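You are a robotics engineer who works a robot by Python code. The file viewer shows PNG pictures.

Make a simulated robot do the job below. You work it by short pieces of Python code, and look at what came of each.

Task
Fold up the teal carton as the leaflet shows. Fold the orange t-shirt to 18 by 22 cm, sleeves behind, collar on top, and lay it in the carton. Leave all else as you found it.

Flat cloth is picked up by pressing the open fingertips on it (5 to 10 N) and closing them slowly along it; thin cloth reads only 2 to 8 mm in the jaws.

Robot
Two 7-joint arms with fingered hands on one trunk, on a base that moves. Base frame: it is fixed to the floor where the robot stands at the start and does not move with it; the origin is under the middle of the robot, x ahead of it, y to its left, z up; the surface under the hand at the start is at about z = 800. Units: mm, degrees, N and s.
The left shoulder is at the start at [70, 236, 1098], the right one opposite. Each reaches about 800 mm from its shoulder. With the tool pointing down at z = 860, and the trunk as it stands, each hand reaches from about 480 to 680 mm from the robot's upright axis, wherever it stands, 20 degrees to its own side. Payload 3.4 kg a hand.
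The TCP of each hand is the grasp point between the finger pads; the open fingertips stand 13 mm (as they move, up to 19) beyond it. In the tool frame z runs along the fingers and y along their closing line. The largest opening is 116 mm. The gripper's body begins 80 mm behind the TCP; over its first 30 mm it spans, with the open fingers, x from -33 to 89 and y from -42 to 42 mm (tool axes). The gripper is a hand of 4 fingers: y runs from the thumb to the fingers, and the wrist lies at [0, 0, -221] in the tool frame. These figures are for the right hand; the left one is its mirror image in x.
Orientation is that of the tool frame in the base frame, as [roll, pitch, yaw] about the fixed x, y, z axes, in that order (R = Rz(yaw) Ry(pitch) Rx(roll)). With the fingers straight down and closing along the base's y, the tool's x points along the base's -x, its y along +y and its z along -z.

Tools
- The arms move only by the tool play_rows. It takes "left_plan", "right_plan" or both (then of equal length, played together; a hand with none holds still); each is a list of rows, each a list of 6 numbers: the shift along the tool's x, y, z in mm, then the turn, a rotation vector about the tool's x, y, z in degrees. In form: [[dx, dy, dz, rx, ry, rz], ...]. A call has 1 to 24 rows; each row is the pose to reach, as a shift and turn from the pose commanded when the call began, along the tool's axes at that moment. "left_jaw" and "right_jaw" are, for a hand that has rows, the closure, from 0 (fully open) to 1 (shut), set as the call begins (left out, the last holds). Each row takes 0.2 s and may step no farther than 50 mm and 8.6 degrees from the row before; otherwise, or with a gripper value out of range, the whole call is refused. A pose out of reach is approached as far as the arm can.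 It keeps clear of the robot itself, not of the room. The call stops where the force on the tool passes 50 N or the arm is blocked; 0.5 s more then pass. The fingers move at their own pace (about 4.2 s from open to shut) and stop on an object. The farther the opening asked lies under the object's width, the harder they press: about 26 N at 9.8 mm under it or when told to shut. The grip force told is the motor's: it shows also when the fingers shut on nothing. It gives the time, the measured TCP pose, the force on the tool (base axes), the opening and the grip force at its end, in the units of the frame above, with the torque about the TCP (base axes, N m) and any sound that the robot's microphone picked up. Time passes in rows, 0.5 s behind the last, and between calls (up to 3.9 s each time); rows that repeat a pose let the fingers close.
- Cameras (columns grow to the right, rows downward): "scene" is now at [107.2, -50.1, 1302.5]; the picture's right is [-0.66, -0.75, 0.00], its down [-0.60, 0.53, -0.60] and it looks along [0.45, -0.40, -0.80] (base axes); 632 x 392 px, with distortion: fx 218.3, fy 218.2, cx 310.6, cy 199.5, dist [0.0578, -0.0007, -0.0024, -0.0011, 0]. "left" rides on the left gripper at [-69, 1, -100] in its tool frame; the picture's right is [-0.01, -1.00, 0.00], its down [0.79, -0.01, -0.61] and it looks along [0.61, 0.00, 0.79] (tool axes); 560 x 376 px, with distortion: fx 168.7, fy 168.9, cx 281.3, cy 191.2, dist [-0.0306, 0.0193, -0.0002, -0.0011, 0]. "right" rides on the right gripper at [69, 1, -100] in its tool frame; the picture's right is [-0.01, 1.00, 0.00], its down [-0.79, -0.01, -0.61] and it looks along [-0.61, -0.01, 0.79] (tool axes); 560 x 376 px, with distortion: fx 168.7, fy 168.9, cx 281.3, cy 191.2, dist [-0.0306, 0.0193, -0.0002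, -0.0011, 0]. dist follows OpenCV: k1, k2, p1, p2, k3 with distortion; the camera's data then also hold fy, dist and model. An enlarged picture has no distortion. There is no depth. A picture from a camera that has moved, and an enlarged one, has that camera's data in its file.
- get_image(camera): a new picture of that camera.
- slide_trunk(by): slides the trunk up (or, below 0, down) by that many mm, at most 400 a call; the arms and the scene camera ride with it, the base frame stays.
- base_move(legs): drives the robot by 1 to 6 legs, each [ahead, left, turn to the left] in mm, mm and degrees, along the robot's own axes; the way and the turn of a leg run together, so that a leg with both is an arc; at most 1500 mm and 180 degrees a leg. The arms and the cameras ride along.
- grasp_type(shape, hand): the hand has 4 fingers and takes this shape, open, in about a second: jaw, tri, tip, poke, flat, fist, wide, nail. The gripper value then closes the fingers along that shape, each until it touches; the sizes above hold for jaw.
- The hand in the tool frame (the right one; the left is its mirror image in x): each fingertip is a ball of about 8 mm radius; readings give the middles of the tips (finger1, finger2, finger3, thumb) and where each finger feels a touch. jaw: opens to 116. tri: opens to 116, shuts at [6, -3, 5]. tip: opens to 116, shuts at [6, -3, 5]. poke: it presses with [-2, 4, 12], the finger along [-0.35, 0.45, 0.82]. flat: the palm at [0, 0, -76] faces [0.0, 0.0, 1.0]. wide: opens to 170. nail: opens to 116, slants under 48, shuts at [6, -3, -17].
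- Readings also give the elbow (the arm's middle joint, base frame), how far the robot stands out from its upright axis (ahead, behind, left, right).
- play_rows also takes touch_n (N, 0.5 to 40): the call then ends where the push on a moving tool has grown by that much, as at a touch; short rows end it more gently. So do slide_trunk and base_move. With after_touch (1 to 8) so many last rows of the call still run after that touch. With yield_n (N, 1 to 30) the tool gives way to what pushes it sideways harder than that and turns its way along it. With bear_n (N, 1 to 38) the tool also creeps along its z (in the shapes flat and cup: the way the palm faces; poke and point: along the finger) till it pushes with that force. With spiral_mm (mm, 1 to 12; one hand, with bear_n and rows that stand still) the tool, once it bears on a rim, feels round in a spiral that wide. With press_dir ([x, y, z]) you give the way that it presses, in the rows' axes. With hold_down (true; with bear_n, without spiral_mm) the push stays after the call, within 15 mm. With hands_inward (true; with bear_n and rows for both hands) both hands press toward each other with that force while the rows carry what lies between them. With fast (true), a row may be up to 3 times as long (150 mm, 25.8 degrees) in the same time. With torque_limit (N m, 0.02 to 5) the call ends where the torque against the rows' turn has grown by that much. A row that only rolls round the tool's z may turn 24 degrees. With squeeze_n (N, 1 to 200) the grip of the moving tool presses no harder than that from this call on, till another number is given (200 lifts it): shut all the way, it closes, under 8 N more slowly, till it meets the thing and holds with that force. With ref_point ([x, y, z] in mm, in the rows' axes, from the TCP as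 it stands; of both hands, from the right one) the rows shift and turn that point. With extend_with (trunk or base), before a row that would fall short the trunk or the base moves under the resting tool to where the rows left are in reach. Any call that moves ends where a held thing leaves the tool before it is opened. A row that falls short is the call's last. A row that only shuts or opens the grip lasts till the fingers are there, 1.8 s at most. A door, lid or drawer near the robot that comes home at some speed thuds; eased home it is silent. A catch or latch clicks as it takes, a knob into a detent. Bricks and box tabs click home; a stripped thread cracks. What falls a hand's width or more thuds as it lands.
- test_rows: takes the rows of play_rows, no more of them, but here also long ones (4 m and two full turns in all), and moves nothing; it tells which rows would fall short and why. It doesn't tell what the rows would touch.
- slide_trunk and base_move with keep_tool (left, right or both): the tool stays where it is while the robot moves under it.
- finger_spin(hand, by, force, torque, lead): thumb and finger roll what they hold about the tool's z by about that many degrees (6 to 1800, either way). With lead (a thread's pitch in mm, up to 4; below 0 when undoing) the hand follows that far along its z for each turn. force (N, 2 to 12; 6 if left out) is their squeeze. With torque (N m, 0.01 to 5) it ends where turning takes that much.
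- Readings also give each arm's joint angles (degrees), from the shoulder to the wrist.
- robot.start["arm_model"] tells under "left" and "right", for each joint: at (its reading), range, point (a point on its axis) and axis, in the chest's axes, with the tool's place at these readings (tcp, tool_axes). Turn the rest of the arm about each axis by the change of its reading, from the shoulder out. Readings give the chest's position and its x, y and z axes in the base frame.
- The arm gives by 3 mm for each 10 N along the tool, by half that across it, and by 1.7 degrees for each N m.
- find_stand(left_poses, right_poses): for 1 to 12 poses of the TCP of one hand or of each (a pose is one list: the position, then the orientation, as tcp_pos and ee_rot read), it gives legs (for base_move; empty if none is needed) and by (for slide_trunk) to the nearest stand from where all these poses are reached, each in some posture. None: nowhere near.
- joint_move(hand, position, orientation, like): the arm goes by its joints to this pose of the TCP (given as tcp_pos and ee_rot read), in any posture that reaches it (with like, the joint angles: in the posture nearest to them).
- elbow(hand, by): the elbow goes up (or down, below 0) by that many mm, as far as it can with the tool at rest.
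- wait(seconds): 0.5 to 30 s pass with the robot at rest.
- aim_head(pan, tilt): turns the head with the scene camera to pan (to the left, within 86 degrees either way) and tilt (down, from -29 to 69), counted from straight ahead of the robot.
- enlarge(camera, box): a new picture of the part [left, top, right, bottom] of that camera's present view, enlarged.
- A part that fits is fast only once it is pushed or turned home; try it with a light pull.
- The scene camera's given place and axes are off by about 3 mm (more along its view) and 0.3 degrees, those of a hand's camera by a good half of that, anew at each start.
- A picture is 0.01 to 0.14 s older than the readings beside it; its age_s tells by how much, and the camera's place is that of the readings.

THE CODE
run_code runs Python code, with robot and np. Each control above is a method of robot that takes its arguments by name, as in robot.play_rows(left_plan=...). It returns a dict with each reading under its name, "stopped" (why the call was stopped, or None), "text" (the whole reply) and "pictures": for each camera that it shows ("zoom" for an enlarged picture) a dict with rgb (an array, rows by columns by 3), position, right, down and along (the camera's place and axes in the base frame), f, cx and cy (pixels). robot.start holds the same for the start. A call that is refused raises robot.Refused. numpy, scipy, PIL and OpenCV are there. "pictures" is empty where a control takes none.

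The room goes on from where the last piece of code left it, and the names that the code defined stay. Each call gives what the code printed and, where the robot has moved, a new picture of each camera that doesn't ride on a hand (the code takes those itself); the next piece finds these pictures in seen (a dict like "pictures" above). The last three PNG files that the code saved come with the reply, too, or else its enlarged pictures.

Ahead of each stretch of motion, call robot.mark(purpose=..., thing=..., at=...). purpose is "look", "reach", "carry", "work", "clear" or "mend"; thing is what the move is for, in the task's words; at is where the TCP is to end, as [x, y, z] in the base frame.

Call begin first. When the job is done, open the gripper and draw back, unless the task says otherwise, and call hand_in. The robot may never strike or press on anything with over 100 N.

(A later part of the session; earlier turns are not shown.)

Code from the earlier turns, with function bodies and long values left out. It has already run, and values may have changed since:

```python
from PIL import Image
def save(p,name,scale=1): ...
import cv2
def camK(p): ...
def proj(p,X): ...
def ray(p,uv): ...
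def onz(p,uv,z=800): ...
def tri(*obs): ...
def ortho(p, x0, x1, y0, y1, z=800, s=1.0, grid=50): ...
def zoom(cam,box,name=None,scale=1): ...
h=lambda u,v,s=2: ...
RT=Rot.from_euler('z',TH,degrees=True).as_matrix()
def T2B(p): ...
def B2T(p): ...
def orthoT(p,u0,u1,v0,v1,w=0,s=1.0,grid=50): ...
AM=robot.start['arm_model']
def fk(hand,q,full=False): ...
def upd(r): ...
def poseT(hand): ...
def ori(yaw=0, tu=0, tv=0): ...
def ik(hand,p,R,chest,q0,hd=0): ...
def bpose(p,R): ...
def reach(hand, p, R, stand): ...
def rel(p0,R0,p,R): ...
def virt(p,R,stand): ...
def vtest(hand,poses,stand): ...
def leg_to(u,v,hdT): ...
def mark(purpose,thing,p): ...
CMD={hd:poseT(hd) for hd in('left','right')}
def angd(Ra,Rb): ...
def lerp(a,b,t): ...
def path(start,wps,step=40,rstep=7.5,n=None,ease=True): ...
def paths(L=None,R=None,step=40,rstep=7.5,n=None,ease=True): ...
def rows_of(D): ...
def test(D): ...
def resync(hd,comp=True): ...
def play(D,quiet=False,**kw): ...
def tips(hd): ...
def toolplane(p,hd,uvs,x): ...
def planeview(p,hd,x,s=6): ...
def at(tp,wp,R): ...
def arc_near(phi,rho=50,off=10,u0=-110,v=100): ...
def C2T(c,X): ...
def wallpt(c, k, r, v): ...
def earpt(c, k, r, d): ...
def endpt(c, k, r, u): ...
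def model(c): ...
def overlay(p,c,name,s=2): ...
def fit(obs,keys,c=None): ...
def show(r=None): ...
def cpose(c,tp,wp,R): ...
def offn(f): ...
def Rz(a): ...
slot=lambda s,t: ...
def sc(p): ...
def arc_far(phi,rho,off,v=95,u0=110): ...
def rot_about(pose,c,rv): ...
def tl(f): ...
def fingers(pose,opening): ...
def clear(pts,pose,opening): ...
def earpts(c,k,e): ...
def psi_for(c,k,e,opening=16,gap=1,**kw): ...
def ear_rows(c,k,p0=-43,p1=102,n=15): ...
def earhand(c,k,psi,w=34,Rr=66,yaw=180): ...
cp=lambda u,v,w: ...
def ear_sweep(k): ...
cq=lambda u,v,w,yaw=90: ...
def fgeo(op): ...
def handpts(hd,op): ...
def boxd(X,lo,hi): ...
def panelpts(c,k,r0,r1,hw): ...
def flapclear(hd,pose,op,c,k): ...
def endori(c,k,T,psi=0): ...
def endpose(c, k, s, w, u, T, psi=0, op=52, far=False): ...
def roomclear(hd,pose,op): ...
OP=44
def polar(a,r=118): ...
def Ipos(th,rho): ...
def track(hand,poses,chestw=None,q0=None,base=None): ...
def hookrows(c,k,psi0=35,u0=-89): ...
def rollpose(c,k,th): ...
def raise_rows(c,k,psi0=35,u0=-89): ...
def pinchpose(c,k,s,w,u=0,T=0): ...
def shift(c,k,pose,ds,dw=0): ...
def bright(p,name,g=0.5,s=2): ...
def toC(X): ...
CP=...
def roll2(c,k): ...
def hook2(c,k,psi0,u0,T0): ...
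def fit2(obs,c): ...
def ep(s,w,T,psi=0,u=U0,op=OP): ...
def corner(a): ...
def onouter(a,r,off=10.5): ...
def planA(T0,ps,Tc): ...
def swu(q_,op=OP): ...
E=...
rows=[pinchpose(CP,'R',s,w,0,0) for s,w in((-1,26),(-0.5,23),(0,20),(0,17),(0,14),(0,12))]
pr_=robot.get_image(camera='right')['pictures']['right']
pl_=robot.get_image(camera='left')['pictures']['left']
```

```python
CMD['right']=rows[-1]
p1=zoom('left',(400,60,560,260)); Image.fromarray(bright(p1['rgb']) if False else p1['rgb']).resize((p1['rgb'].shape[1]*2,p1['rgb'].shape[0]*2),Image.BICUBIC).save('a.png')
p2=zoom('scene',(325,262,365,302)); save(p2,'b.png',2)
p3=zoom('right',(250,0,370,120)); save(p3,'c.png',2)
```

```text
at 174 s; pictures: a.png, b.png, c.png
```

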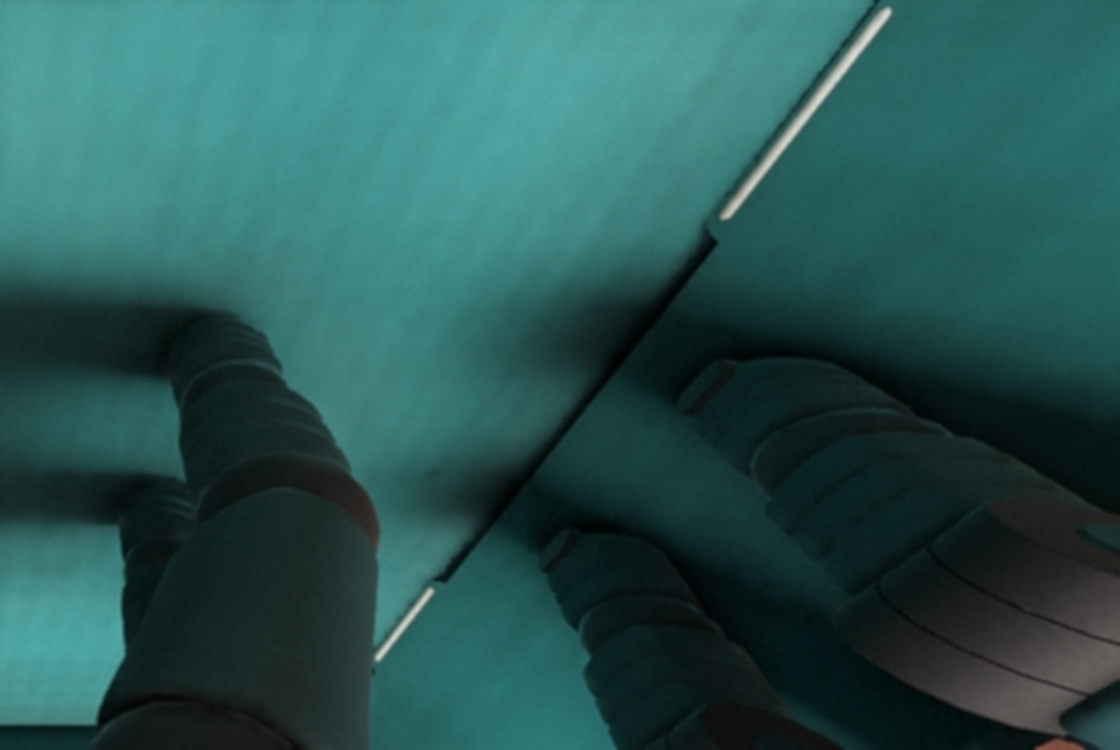

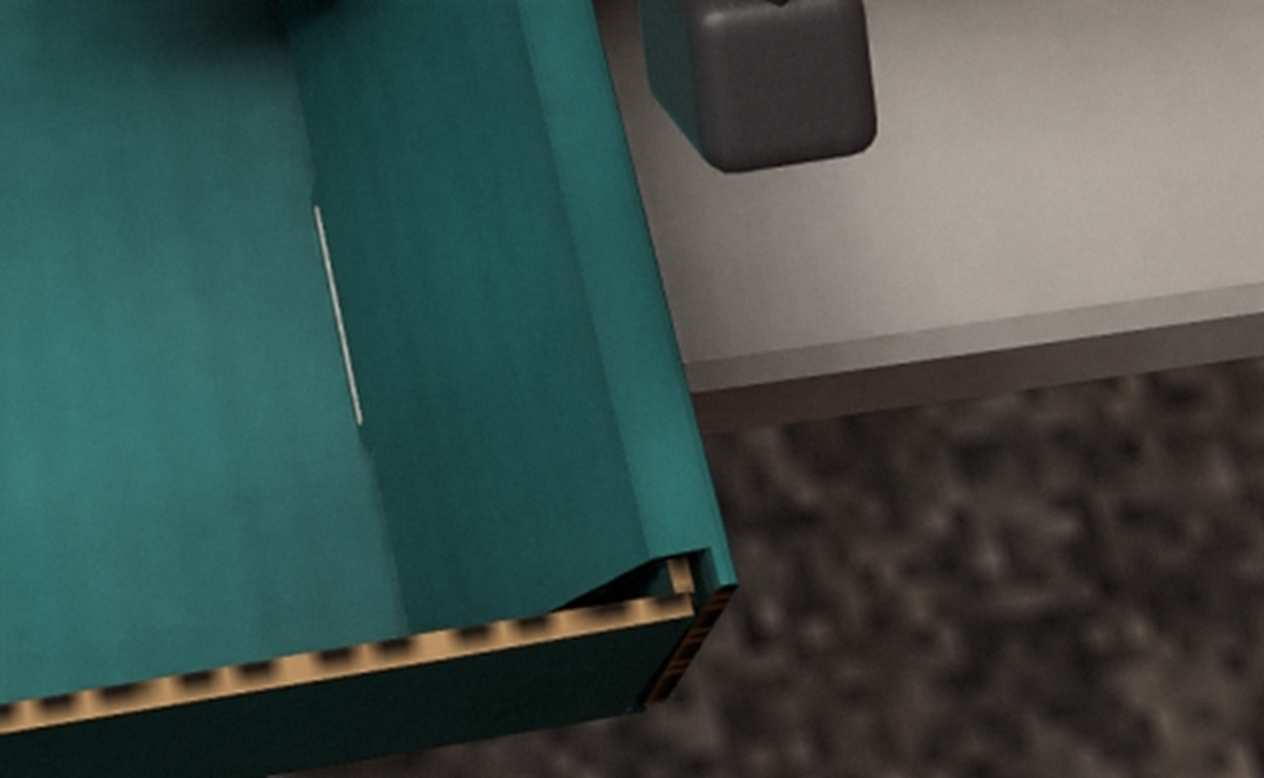

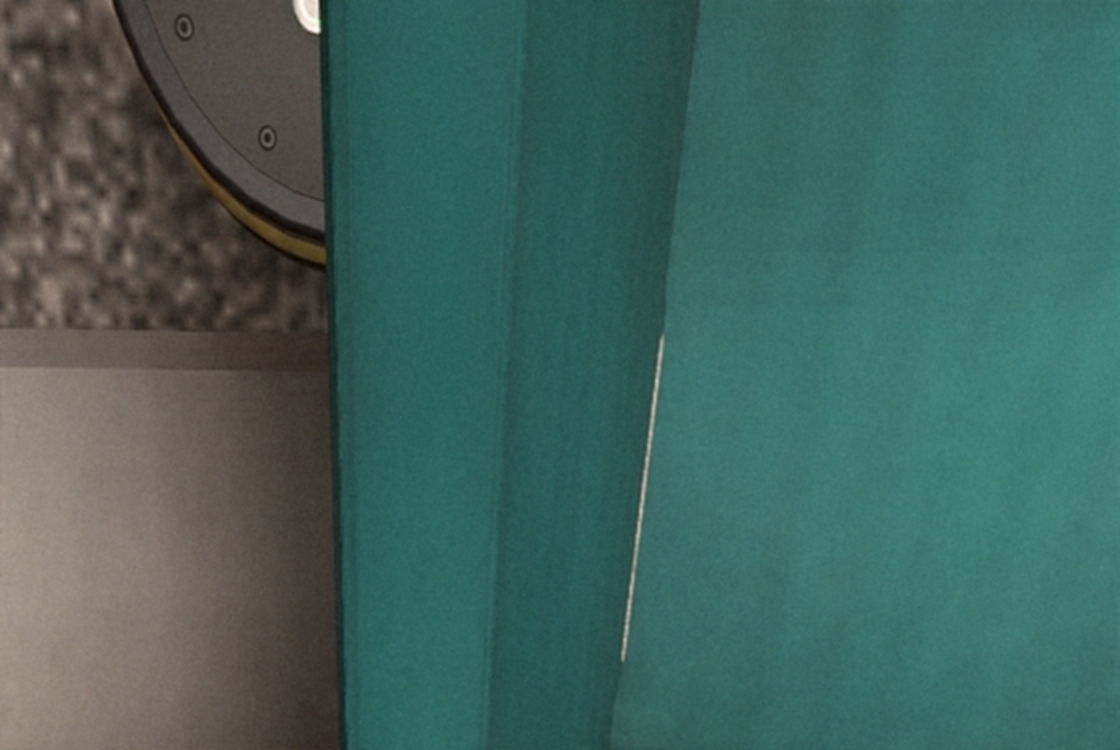

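```python
def csw(xT):
    y=Rz(-CP['yaw'])@(np.array(xT)-np.array([CP['u'],CP['v'],0])); return np.round([y[0],-y[1]-149.5,y[2]],1)
def ray(p,uv):
    d=np.array(p['along'])+np.array(p['right'])*(uv[0]-p['cx'])/p['f']+np.array(p['down'])*(uv[1]-p['cy'])/p['f']
    o=B2T(p['position']); return o,(RT.T@d)
def sline(p,uv,ws=(2,4,6,8)):
    o,d=ray(p,uv); return [csw(o+d*(w-o[2])/d[2]).tolist() for w in ws]
print('left',sline(p1,h(432,591)), sline(p1,h(725,215)))
print('scene',sline(sc(p2),h(317,207)),sline(sc(p2),h(360,424)))
print('right',sline(p3,h(623,660)),sline(p3,h(662,336)))
print('edge left',sline(p1,h(600,385)),)
print('edge right',sline(p3,h(685,150)),)
W=(58,60,62,64,66,68)
print('strip outer right',sline(p3,h(330,400),W)); print('strip inner right',sline(p3,h(505,400),W))
print('strip outer scene',sline(sc(p2),h(706,548),W),sline(sc(p2),h(736,583),W)); print('strip inner scene',sline(sc(p2),h(651,557),W))
```

```text
left [[-47.5, -28.4, 2.0], [-45.5, -31.0, 4.0], [-43.5, -33.6, 6.0], [-41.4, -36.2, 8.0]] [[42.7, -28.8, 2.0], [43.1, -31.4, 4.0], [43.5, -34.0, 6.0], [44.0, -36.6, 8.0]]
scene [[-44.5, -28.6, 2.0], [-45.1, -28.9, 4.0], [-45.7, -29.1, 6.0], [-46.4, -29.4, 8.0]] [[-72.5, -28.7, 2.0], [-73.0, -29.0, 4.0], [-73.5, -29.2, 6.0], [-74.0, -29.5, 8.0]]
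right [[-43.4, -31.2, 2.0], [-43.7, -30.8, 4.0], [-44.1, -30.3, 6.0], [-44.5, -29.8, 8.0]] [[-71.4, -31.1, 2.0], [-71.4, -30.7, 4.0], [-71.3, -30.2, 6.0], [-71.3, -29.7, 8.0]]
edge left [[10.8, -27.2, 2.0], [11.8, -29.8, 4.0], [12.8, -32.4, 6.0], [13.8, -35.0, 8.0]]
edge right [[-84.1, -31.1, 2.0], [-83.9, -30.7, 4.0], [-83.6, -30.2, 6.0], [-83.4, -29.8, 8.0]]
strip outer right [[-67.2, -0.3, 58.0], [-67.2, -0.3, 60.0], [-67.2, -0.3, 62.0], [-67.3, -0.4, 64.0], [-67.3, -0.4, 66.0], [-67.3, -0.4, 68.0]]
strip inner right [[-67.1, -10.0, 58.0], [-67.2, -9.8, 60.0], [-67.2, -9.5, 62.0], [-67.2, -9.3, 64.0], [-67.2, -9.1, 66.0], [-67.2, -8.8, 68.0]]
strip outer scene [[-106.0, -0.0, 58.0], [-106.4, -0.4, 60.0], [-106.9, -0.8, 62.0], [-107.3, -1.2, 64.0], [-107.7, -1.6, 66.0], [-108.2, -2.0, 68.0]] [[-110.2, 2.4, 58.0], [-110.6, 1.9, 60.0], [-111.0, 1.5, 62.0], [-111.4, 1.1, 64.0], [-111.8, 0.7, 66.0], [-112.2, 0.3, 68.0]]
strip inner scene [[-106.0, -6.4, 58.0], [-106.4, -6.8, 60.0], [-106.9, -7.2, 62.0], [-107.3, -7.6, 64.0], [-107.7, -7.9, 66.0], [-108.2, -8.3, 68.0]]
at 174 s; pictures: none, as the robot has not moved
```

```python
rayT=ray
def ray(p,uv):
    uv=np.atleast_2d(np.array(uv,float))
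    if p.get('dist') is not None and np.any(p['dist']):
        K=np.array([[p['f'],0,p['cx']],[0,p.get('fy',p['f']),p['cy']],[0,0,1]])
        xy=cv2.undistortPointsIter(uv[:,None,:],K,np.array(p['dist'],float),None,None,(cv2.TERM_CRITERIA_COUNT|cv2.TERM_CRITERIA_EPS,50,1e-9))[:,0]
    else: xy=(uv-[p['cx'],p['cy']])/[p['f'],p.get('fy',p['f'])]
    v=np.array(p['along'])+xy[:,:1]*np.array(p['right'])+xy[:,1:]*np.array(p['down'])
    return np.array(p['position'],float),v/np.linalg.norm(v,axis=1)[:,None]
def sline(p,uv,ws=(2,4,6,8)): return [csw(B2T(onz(p,uv,800+w)[0])).tolist() for w in ws]
ps_=robot.get_image(camera='scene')['pictures']['scene']
print(ps_.keys(), proj(ps_,onz(ps_,[(50,40),(600,350)])))
rows=[pinchpose(CP,'R',s,w,0,T) for s,w,T in((0,18,0),(0,24,1),(0,28,3),(0,30,6),(0,31,9),(0,31.5,12),(0,32,14),(0,32,14))]
if test({'right':rows}):
    mark('work','right inner wall of the teal carton',rows[-1][0])
    r=play({'right':rows},right_jaw=1,squeeze_n=200)
    pr_=robot.get_image(camera='right')['pictures']['right']
    pl_=robot.get_image(camera='left')['pictures']['left']
    pz=zoom('scene',(290,190,400,320),'z.png',2); save(pr_,'r.png',2); save(pl_,'l.png',2)
```

```text
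dict_keys(['position', 'right', 'down', 'along', 'f', 'cx', 'cy', 'fy', 'dist', 'model', 'age_s', 'rgb']) [[ 50.  40.]
 [600. 350.]]
8 rows: every row is in reach
stopped: None | clock 176.2
  > left_still pressing with: 24
  > left_touch: [[-19.4, 66.0, 11.2], [19.2, 66.2, 11.8], [18.8, -66.2, 9.5], [-18.9, -65.9, 9.9]]
  > right_touch: [[18.0, 12.7, 1.4], [-19.6, 13.0, 1.8], [-19.9, 2.7, 1.0], [19.1, 2.7, 2.4]]
left T [-59.8  69.4  15.4] z [0.0, -0.01, -1.0] y [-0.01, 1.0, -0.01] F [-1.2  3.2 27. ] w 116.0 g 0.1 q [52.9, 34.2, -79.6, 119.8, -122.0, 94.1, -8.0]
right T [ -56.1 -107.4   34. ] z [0.0, 0.23, -0.97] y [-0.01, 0.97, 0.23] F [ -0.4  -2.8 -13. ] w 11.6 g 26.4 q [87.8, 52.4, -112.5, 128.4, 76.3, -59.0, -12.8]
base T [-396.2    0.7] 0.2 chest w 368
at 176 s; pictures: scene, z.png, r.png, l.png
```

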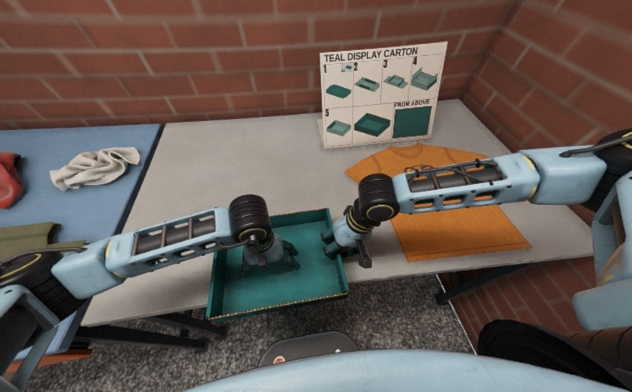

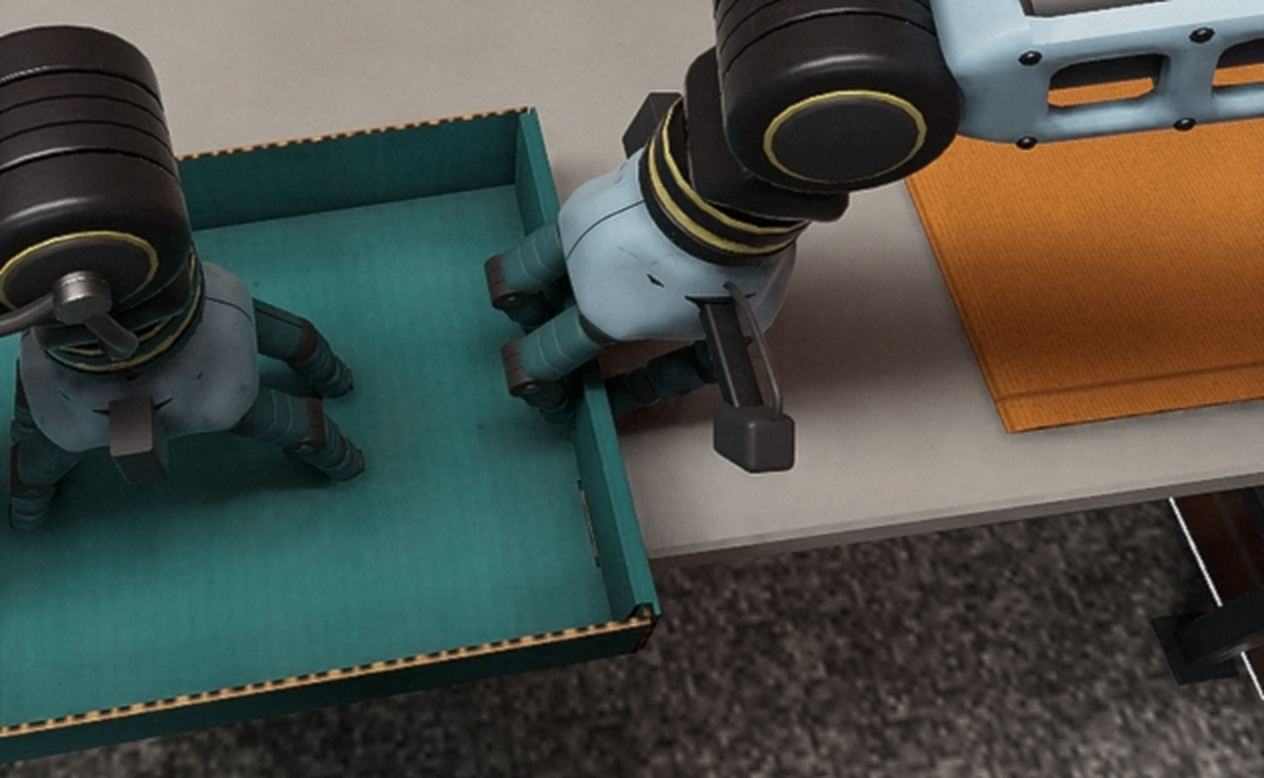

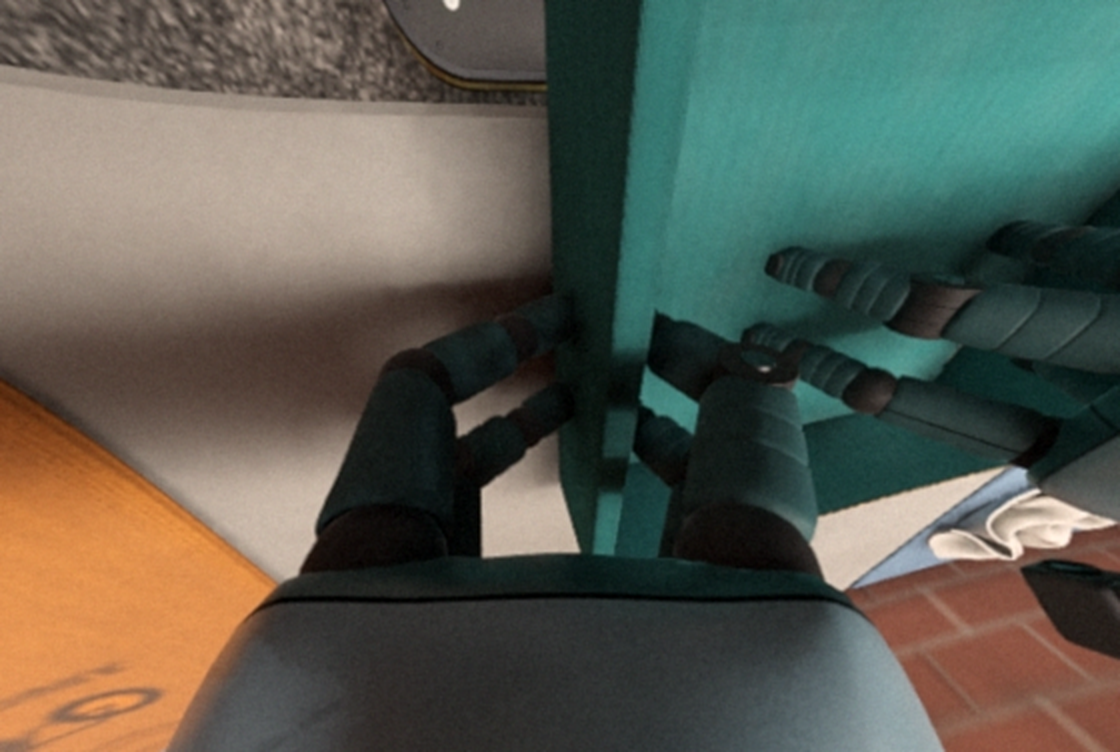

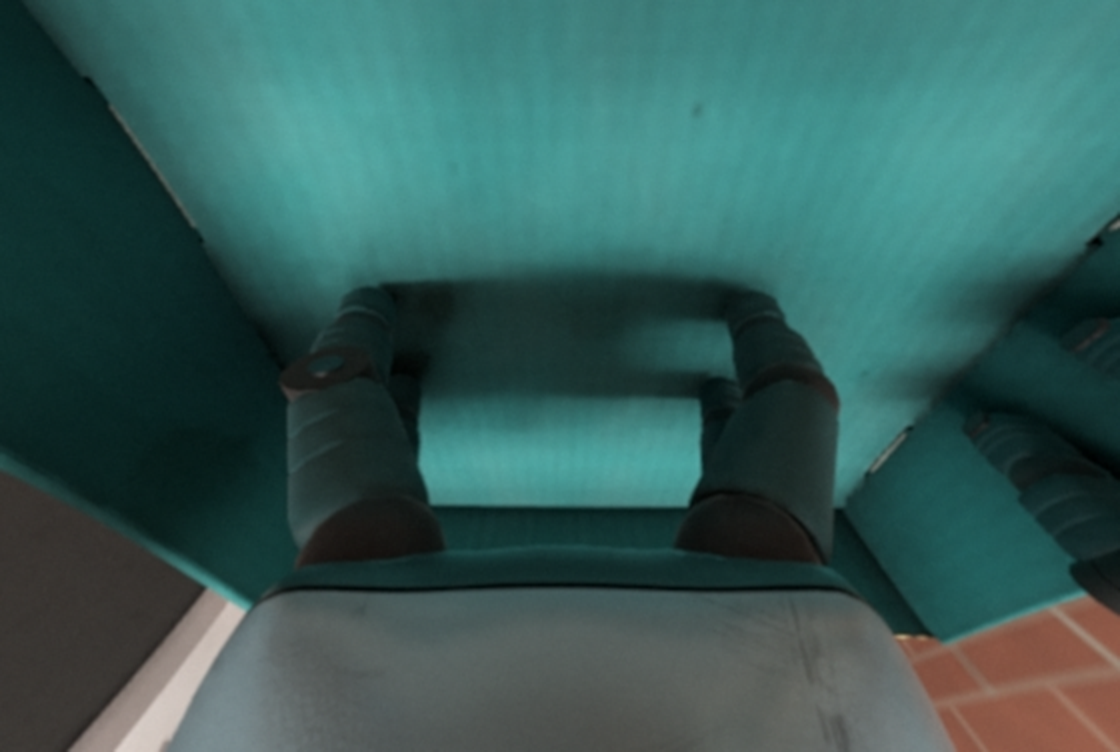

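```python
rows=[pinchpose(CP,'R',s,w,0,T) for s,w,T in((1,28,10),(1.5,25,6),(2,22,2),(2.5,19,0),(2.5,16,-1),(2.5,14,-1))]
r=play({'right':rows})
CMD['right']=rows[-1] if not r['stopped'] else CMD['right']
pr_=robot.get_image(camera='right')['pictures']['right']
pl_=robot.get_image(camera='left')['pictures']['left']
pz=zoom('scene',(290,190,400,320),'z.png',2); save(pr_,'r.png',2); save(pl_,'l.png',2)
```

```text
stopped: None | clock 178.0
  > left_still pressing with: 24
  > left_touch: [[-19.1, 66.5, 10.2], [19.2, 66.0, 9.7], [19.0, -65.9, 10.7], [-18.8, -66.2, 10.8]]
  > right_touch: [[18.5, 12.5, 1.9], [-18.8, 11.5, 2.0], [-19.7, 2.9, 0.1], [18.8, 2.7, 0.9]]
  > heard: click, click
left T [-60.4  69.6  13.6] z [0.01, -0.0, -1.0] y [-0.01, 1.0, -0.0] F [ 2.1  2.6 26.2] w 116.0 g 0.2 q [52.8, 33.8, -80.0, 119.2, -122.6, 94.2, -8.0]
right T [ -56.4 -106.8   29.8] z [0.01, -0.01, -1.0] y [-0.01, 1.0, -0.01] F [-1.7 -7.1 26.6] w 11.8 g 26.1 q [90.1, 39.5, -113.8, 124.3, 75.8, -70.9, -3.3]
base T [-396.2    0.7] 0.2 chest w 369
at 178 s; pictures: scene, z.png, r.png, l.png
```

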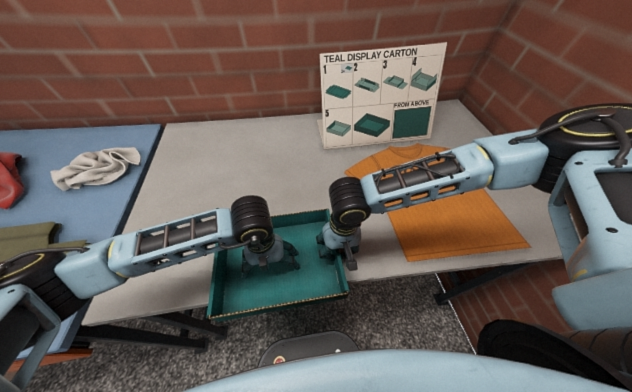

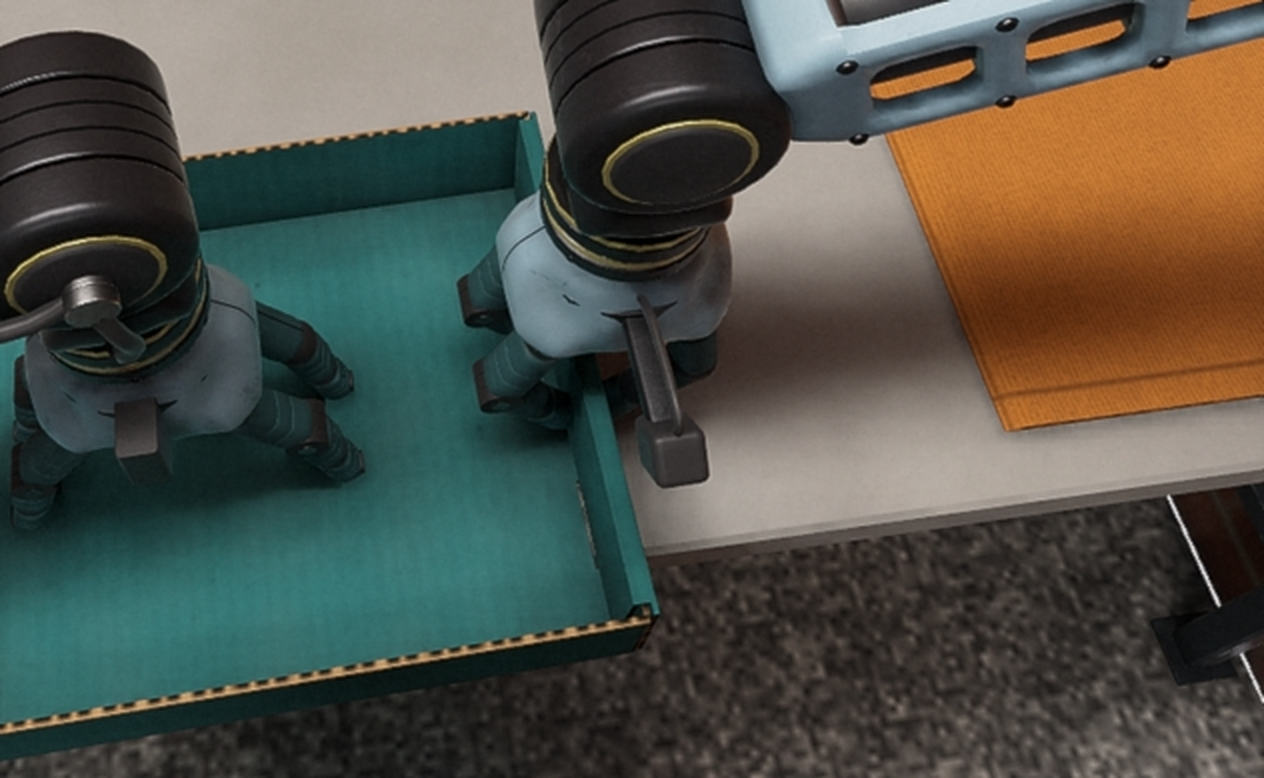

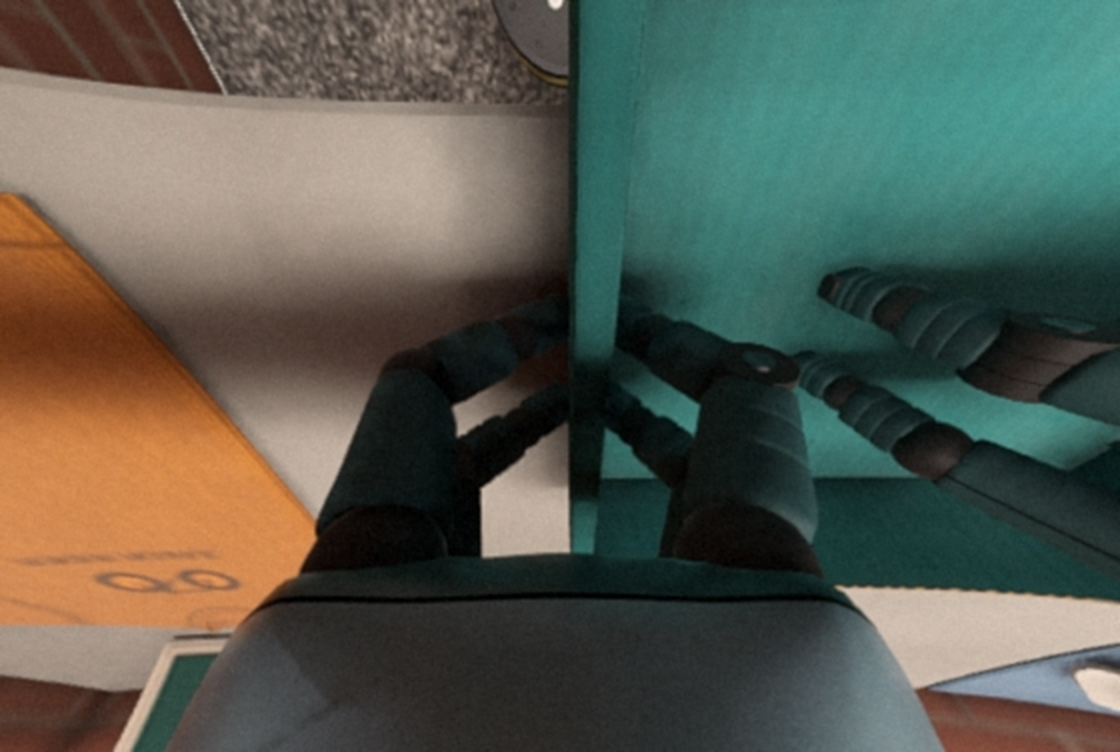

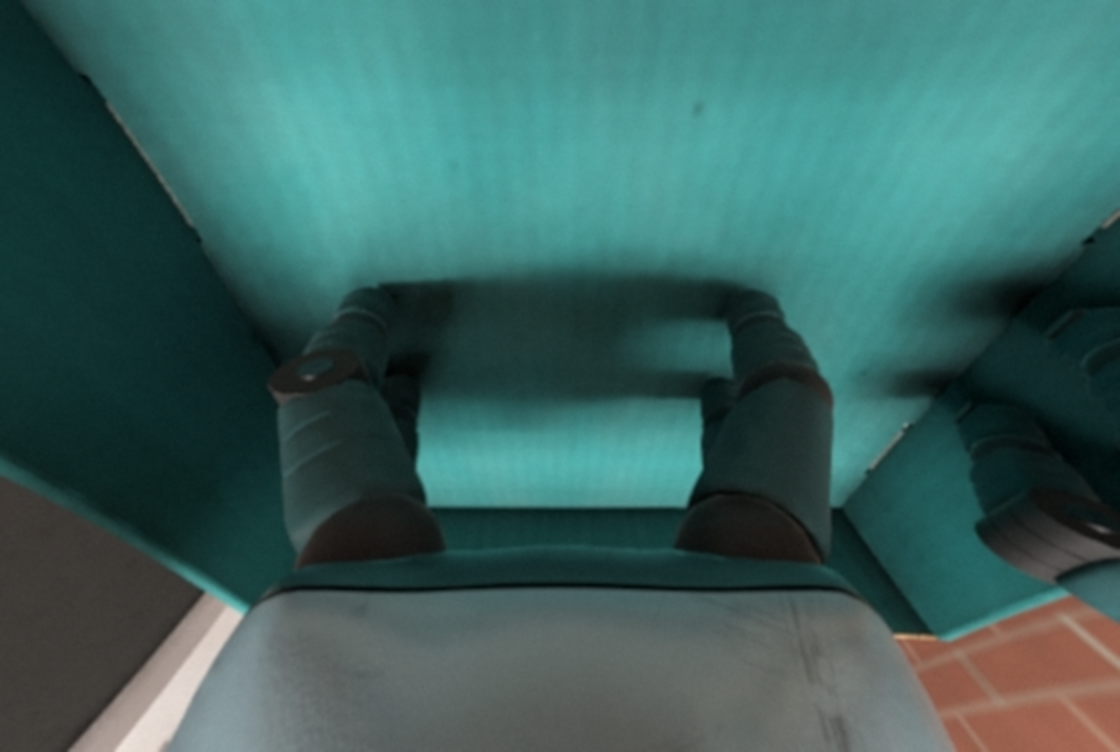

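```python
print(r['text'])
ps_=robot.get_image(camera='scene')['pictures']['scene']
for uv in [(435,298),(445,290),(520,267),(208,345),(228,335),(80,328)]:
    print(uv,B2T(onz(ps_,uv,15)[0]).round())
p1=zoom('scene',(335,135,405,200),'a.png',2)
p2=zoom('scene',(310,30,460,165),'b.png',2)
```

```text
clock: 178.0
left_tcp_pos: [384.3, -226.7, 813.6]
left_ee_rot: [-179.9, 0.4, 156.5]
left_contact_force: [3.0, 1.5, 26.2]
left_still pressing with: 24
left_ft_torque: [-0.03, -0.14, 0.01]
left_grip_width: 116.0
left_gripper_force: 0.2
left_shape: jaw
left_fingertips: [[-19.5, 66.2, 5.0], [19.8, 65.7, 4.4], [19.3, -66.2, 4.6], [-18.9, -65.7, 5.3]]
left_touch: [[-19.1, 66.5, 10.2], [19.2, 66.0, 9.7], [19.0, -65.9, 10.7], [-18.8, -66.2, 10.8]]
left_joint angles: [52.8, 33.8, -80.0, 119.2, -122.6, 94.2, -8.0]
left_elbow: [443.0, 73.0, 1026.0]
right_tcp_pos: [315.2, -389.1, 829.8]
right_ee_rot: [-179.6, 0.4, 156.5]
right_contact_force: [-4.5, -5.8, 26.6]
right_ft_torque: [0.41, -0.19, 0.02]
right_grip_width: 11.8
right_gripper_force: 26.1
right_shape: jaw
right_fingertips: [[18.6, 16.6, 2.1], [-18.6, 17.3, 1.8], [-19.0, -1.8, 0.0], [19.2, -1.5, 0.0]]
right_touch: [[18.5, 12.5, 1.9], [-18.8, 11.5, 2.0], [-19.7, 2.9, 0.1], [18.8, 2.7, 0.9]]
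right_joint angles: [90.1, 39.5, -113.8, 124.3, 75.8, -70.9, -3.3]
right_elbow: [163.0, -628.0, 1158.0]
right joints allow a turn about the tool's z of: [180.0, -170.0]
trunk travel left (down, up): [-676.0, 264.0]
robot x, y, heading: [49.9, -151.0, -24.2]
stands out: [430.0, 260.0, 430.0, 460.0]
chest position: [48.3, -150.2, 1169.4]
chest axes: [[0.9125, -0.4091, 0.002], [0.4091, 0.9125, 0.0004], [-0.002, 0.0004, 1.0]]
head pan, tilt: [-8.1, 54.0]
heard: click, click
(435, 298) [ -80. -749. -785.]
(445, 290) [ -46. -825. -785.]
(520, 267) [   28. -1325.  -785.]
(208, 345) [-129.  495. -785.]
(228, 335) [-101.  400. -785.]
(80, 328) [  57. 1136. -785.]
at 178 s; pictures: a.png, b.png
```

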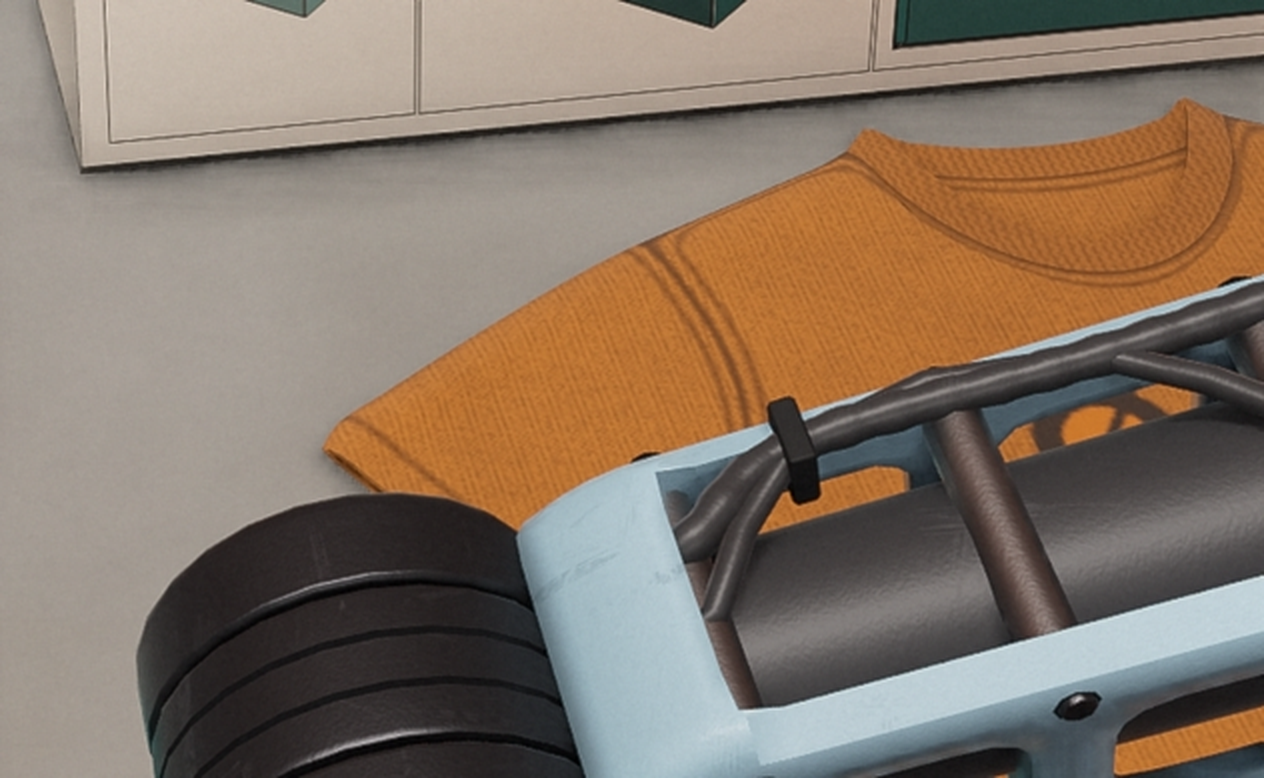

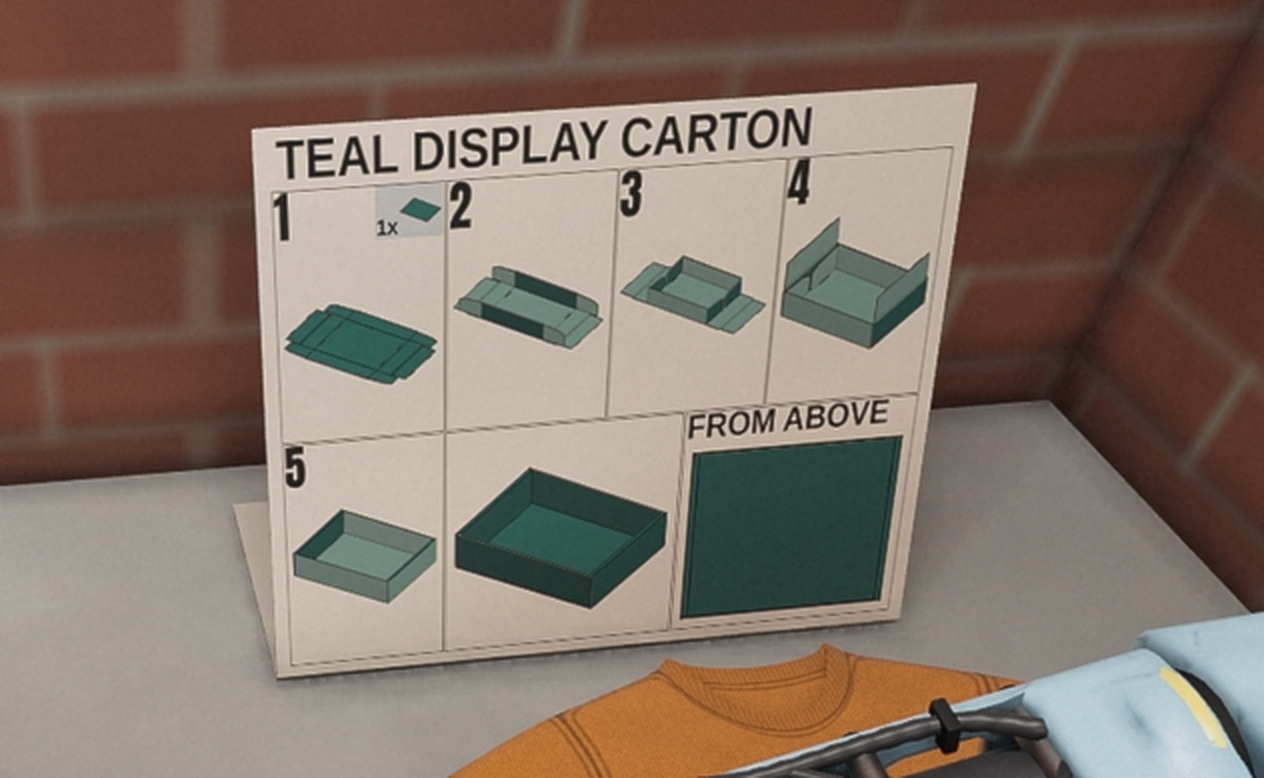

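```python
p0=robot.start['pictures']['scene']
Image.fromarray(orthoT(p0,-200,620,-850,520,0,0.9,50)).save('a.png')
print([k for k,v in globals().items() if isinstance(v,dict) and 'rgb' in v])
print(AM['right']['range'],AM['left']['range'])
```

```text
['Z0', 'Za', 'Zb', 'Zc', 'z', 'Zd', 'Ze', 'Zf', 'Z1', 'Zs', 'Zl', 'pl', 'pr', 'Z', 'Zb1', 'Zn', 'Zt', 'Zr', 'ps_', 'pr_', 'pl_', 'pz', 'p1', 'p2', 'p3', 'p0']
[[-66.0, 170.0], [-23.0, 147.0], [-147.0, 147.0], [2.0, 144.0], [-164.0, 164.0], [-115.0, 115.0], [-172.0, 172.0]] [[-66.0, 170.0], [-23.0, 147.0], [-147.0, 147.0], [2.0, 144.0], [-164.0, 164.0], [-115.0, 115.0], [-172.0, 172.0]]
at 178 s; pictures: a.png
```

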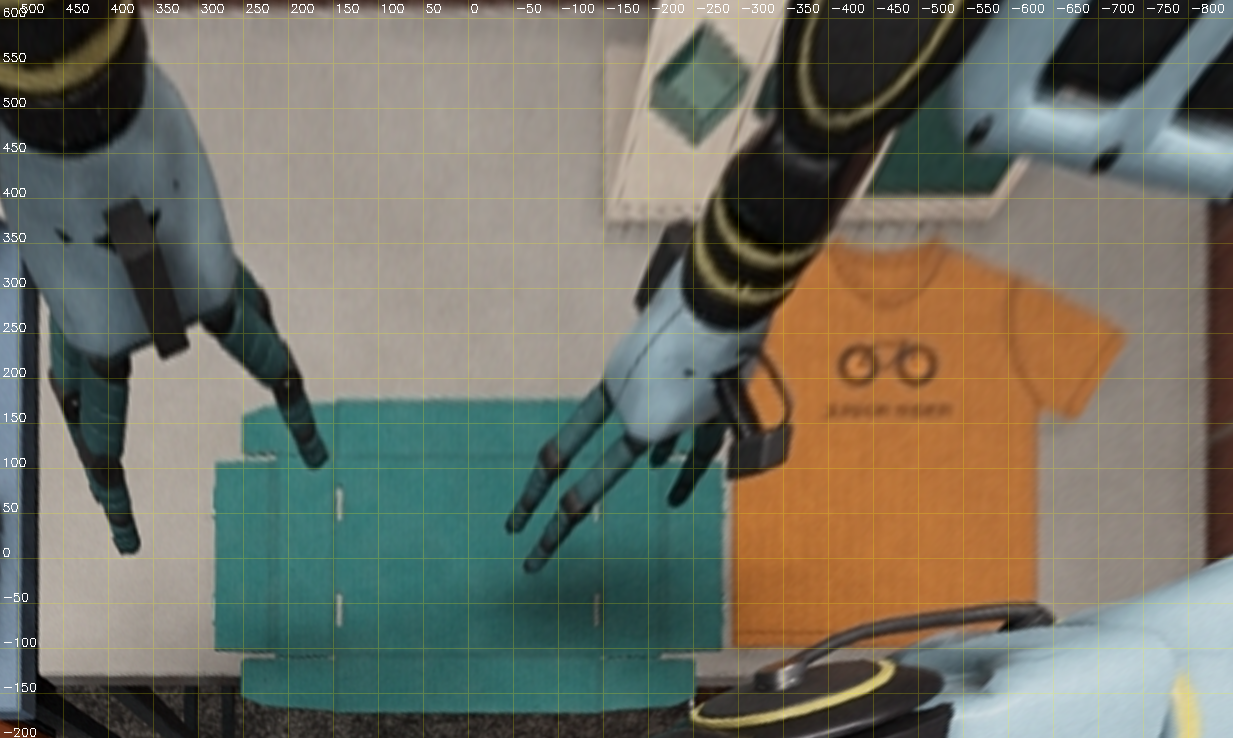

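```python
def vtest2(D,stand):
    kw={}
    for hd,ps in D.items():
        p0,R0=poseT(hd); kw[hd+'_plan']=[rel(p0,R0,*virt(p,R,stand)) for p,R in ps]
    return ' | '.join(l for l in robot.test_rows(**kw)['text'].split('\n') if 'fingertips' not in l)
def pair(pr,ang,tilt=0,sep=352,dwl=0):
    # right hand at pr; ang = heading of the line from the left hand to the right one; tilt: fingers lean toward the flap's side
    d=np.array([np.cos(np.radians(ang)),np.sin(np.radians(ang)),0]); R=Rz(ang+90)@ori(0,tilt,0)
    return (np.array(pr,float)-sep*d+[0,0,dwl],R),(np.array(pr,float),R)
seq=[((285,-370,120),0,0),((285,-370,13),0,0),((285,-372,70),-6,0),((288,-378,150),-25,8),((295,-385,240),-50,18),((310,-390,310),-75,28),((325,-390,345),-90,35),((230,-390,270),-90,28),((120,-390,160),-90,16),((30,-390,70),-90,4),((-25,-390,16),-90,-4)]
PL=[pair(*s) for s in seq]
for st in [(-330,-225,8,0),(-325,-230,10,0),(-335,-230,5,0)]:
    print(st,vtest2({'left':[p[0] for p in PL],'right':[p[1] for p in PL]},st))
st=(-330,-225,8,0)
for hd,i in(('left',0),('right',1)):
    for s,(q,e,el) in zip(seq,track(hd,[p[i] for p in PL],base=st[:3])): print(hd,s,q.round().astype(int).tolist(),round(e,1),el.round())
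```

```text
(-330, -225, 8, 0) every row is in reach
(-325, -230, 10, 0) every row is in reach
(-335, -230, 5, 0) every row is in reach
left ((285, -370, 120), 0, 0) [67, -21, -83, 89, -112, 104, 8] 0.0 [-53. -73. 276.]
left ((285, -370, 13), 0, 0) [59, -19, -95, 83, -120, 92, 5] 0.0 [-68. -65. 238.]
left ((285, -372, 70), -6, 0) [64, -12, -89, 96, -115, 99, 2] 0.0 [-49. -33. 256.]
left ((288, -378, 150), -25, 8) [75, 2, -80, 111, -104, 112, -17] 0.0 [-29.  39. 301.]
left ((295, -385, 240), -50, 18) [90, 22, -75, 113, -100, 113, -61] 0.0 [-43. 130. 376.]
left ((310, -390, 310), -75, 28) [98, 27, -76, 91, -109, 98, -113] 0.0 [-58. 153. 412.]
left ((325, -390, 345), -90, 35) [100, 19, -75, 64, -110, 82, -144] 0.0 [-43. 117. 422.]
left ((230, -390, 270), -90, 28) [93, 34, -77, 94, -108, 87, -129] 0.0 [-73. 180. 389.]
left ((120, -390, 160), -90, 16) [84, 44, -83, 115, -107, 87, -118] 0.0 [-105.  218.  349.]
left ((30, -390, 70), -90, 4) [75, 49, -90, 124, -108, 85, -112] 0.0 [-127.  231.  316.]
left ((-25, -390, 16), -90, -4) [69, 50, -95, 125, -110, 83, -111] 0.0 [-138.  233.  294.]
right ((285, -370, 120), 0, 0) [92, 32, -100, 64, 96, -83, -51] 0.0 [  32. -536.  375.]
right ((285, -370, 13), 0, 0) [82, 28, -103, 56, 93, -72, -54] 0.0 [  34. -517.  326.]
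right ((285, -372, 70), -6, 0) [88, 31, -102, 62, 94, -78, -46] 0.0 [  33. -531.  353.]
right ((288, -378, 150), -25, 8) [94, 40, -97, 70, 98, -80, -28] 0.0 [  18. -569.  383.]
right ((295, -385, 240), -50, 18) [102, 48, -94, 80, 97, -79, 0] 0.0 [  -5. -602.  412.]
right ((310, -390, 310), -75, 28) [109, 49, -93, 86, 88, -78, 31] 0.0 [ -16. -609.  434.]
right ((325, -390, 345), -90, 35) [113, 46, -94, 87, 79, -80, 49] 0.0 [ -12. -597.  449.]
right ((230, -390, 270), -90, 28) [111, 58, -96, 112, 80, -83, 62] 0.0 [ -42. -642.  425.]
right ((120, -390, 160), -90, 16) [103, 67, -103, 131, 78, -81, 73] 0.0 [ -65. -668.  393.]
right ((30, -390, 70), -90, 4) [93, 68, -111, 138, 73, -76, 80] 0.0 [ -70. -673.  366.]
right ((-25, -390, 16), -90, -4) [86, 67, -117, 138, 69, -72, 82] 0.0 [ -66. -669.  346.]
at 178 s; pictures: scene
```

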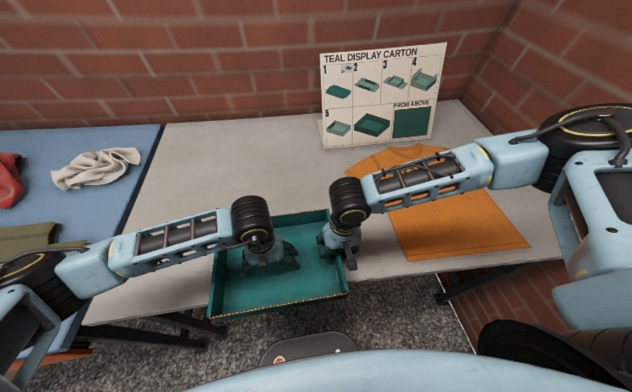

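```python
ST=(-330,-225,8)
def here(p,R,stand=ST): return virt(p,R,tuple(stand))   # the pose now that rides to (p,R) at that stand
JW=1-44/116
gl,gr=pair((285,-370,110),0,0)
rr=here(*gr); print(rr[0])
p0_,R0_=CMD['right']
Rv=Rz(CP['yaw'])@ori(90); pv=poseT('right')[0]+[0,3,0]
rows=[(pv+[0,0,-6],Rv),(pv+[0,1,0],Rv),(pv+[0,2,1],Rv),(pv+[0,3,8],Rv),(pv+[0,3,32],Rv),(pv+[3,0,62],Rv)]
rows+=path(rows[-1],[(pv+[40,-25,85],Rv),rr],step=42,ease=True)
if test({'right':rows}):
    mark('clear','teal carton',rows[-1][0])
    r=play({'right':rows},right_jaw=JW)
    pz=zoom('scene',(195,190,375,330),'z.png',2)
```

```text
[ 193.2 -226.9  110. ]
14 rows: every row is in reach
stopped: None | clock 181.6
  > left_still pressing with: 24
  > left_touch: [[-18.9, 66.1, 11.3], [19.4, 66.3, 9.7], [19.1, -66.3, 10.8], [-19.0, -66.1, 11.2]]
left T [-60.1  69.6  13.7] z [0.0, -0.0, -1.0] y [-0.01, 1.0, -0.0] F [-1.5  2.2 23.9] w 116.0 g 0.2 q [52.9, 33.8, -79.9, 119.4, -122.3, 94.4, -7.9]
right T [ 193.8 -226.9  110.6] z [-0.0, -0.0, -1.0] y [0.13, 0.99, -0.0] F [-0.8 -0.2  0.4] w 43.8 g 0.1 q [93.7, 31.9, -104.2, 63.4, 98.4, -80.8, -51.7]
base T [-396.2    0.7] 0.2 chest w 369
at 182 s; pictures: scene, z.png
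```

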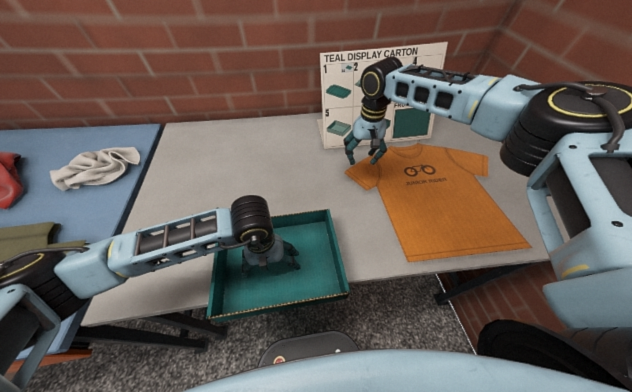

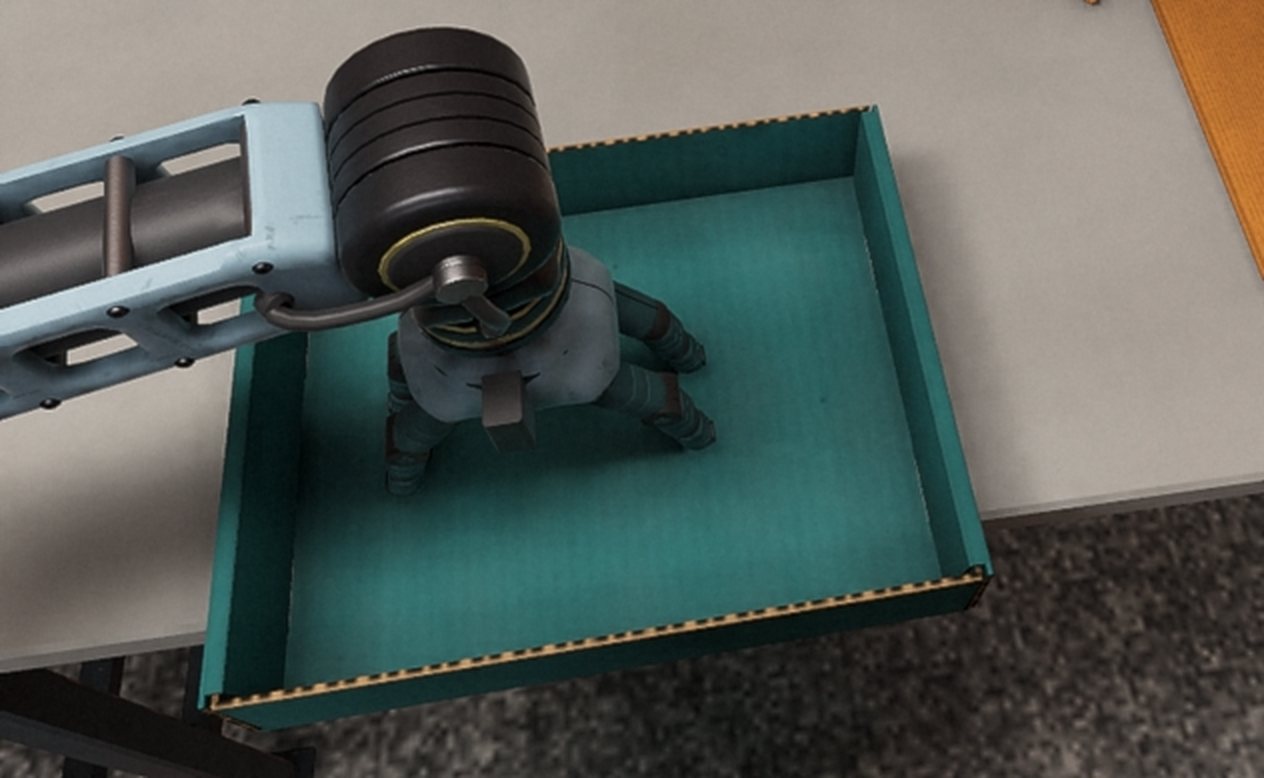

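```python
pl0,Rl0=CMD['left']
st_=(pl0+[0,0,3.5],Rl0)
rows=[st_]+path(st_,[(pl0+[45,55,3.5],Rl0),(pl0+[92,215,3.5],Rl0)],step=24,ease=True)
if test({'left':rows}):
    mark('carry','teal carton',poseT('left')[0]+[92,215,0])
    r=play({'left':rows},bear_n=9)
    pl_=robot.get_image(camera='left')['pictures']['left']; save(pl_,'l.png',2)
    pz=zoom('right',(100,0,460,280),'z.png',2)
```

```text
13 rows: every row is in reach
stopped: None | clock 184.9
  > left_touch: [[-18.8, 67.7, 10.5], [18.7, 67.0, 10.5], [19.7, -67.6, 10.8], [-17.8, -67.1, 11.1]]
left T [ 31.2 283.4  13.8] z [-0.0, -0.0, -1.0] y [-0.01, 1.0, -0.0] F [-1.4 -2.6  8.2] w 115.2 g 0.1 q [53.9, 63.5, -71.5, 108.4, -109.2, 81.4, -45.7]
right T [ 194.  -227.7  110.3] z [-0.0, -0.0, -1.0] y [0.13, 0.99, -0.0] F [-0.8 -0.2  0.3] w 43.8 g 0.0 q [93.8, 32.1, -104.2, 63.7, 98.2, -80.8, -51.5]
base T [-396.2    0.7] 0.2 chest w 369
at 185 s; pictures: scene, l.png, z.png
```

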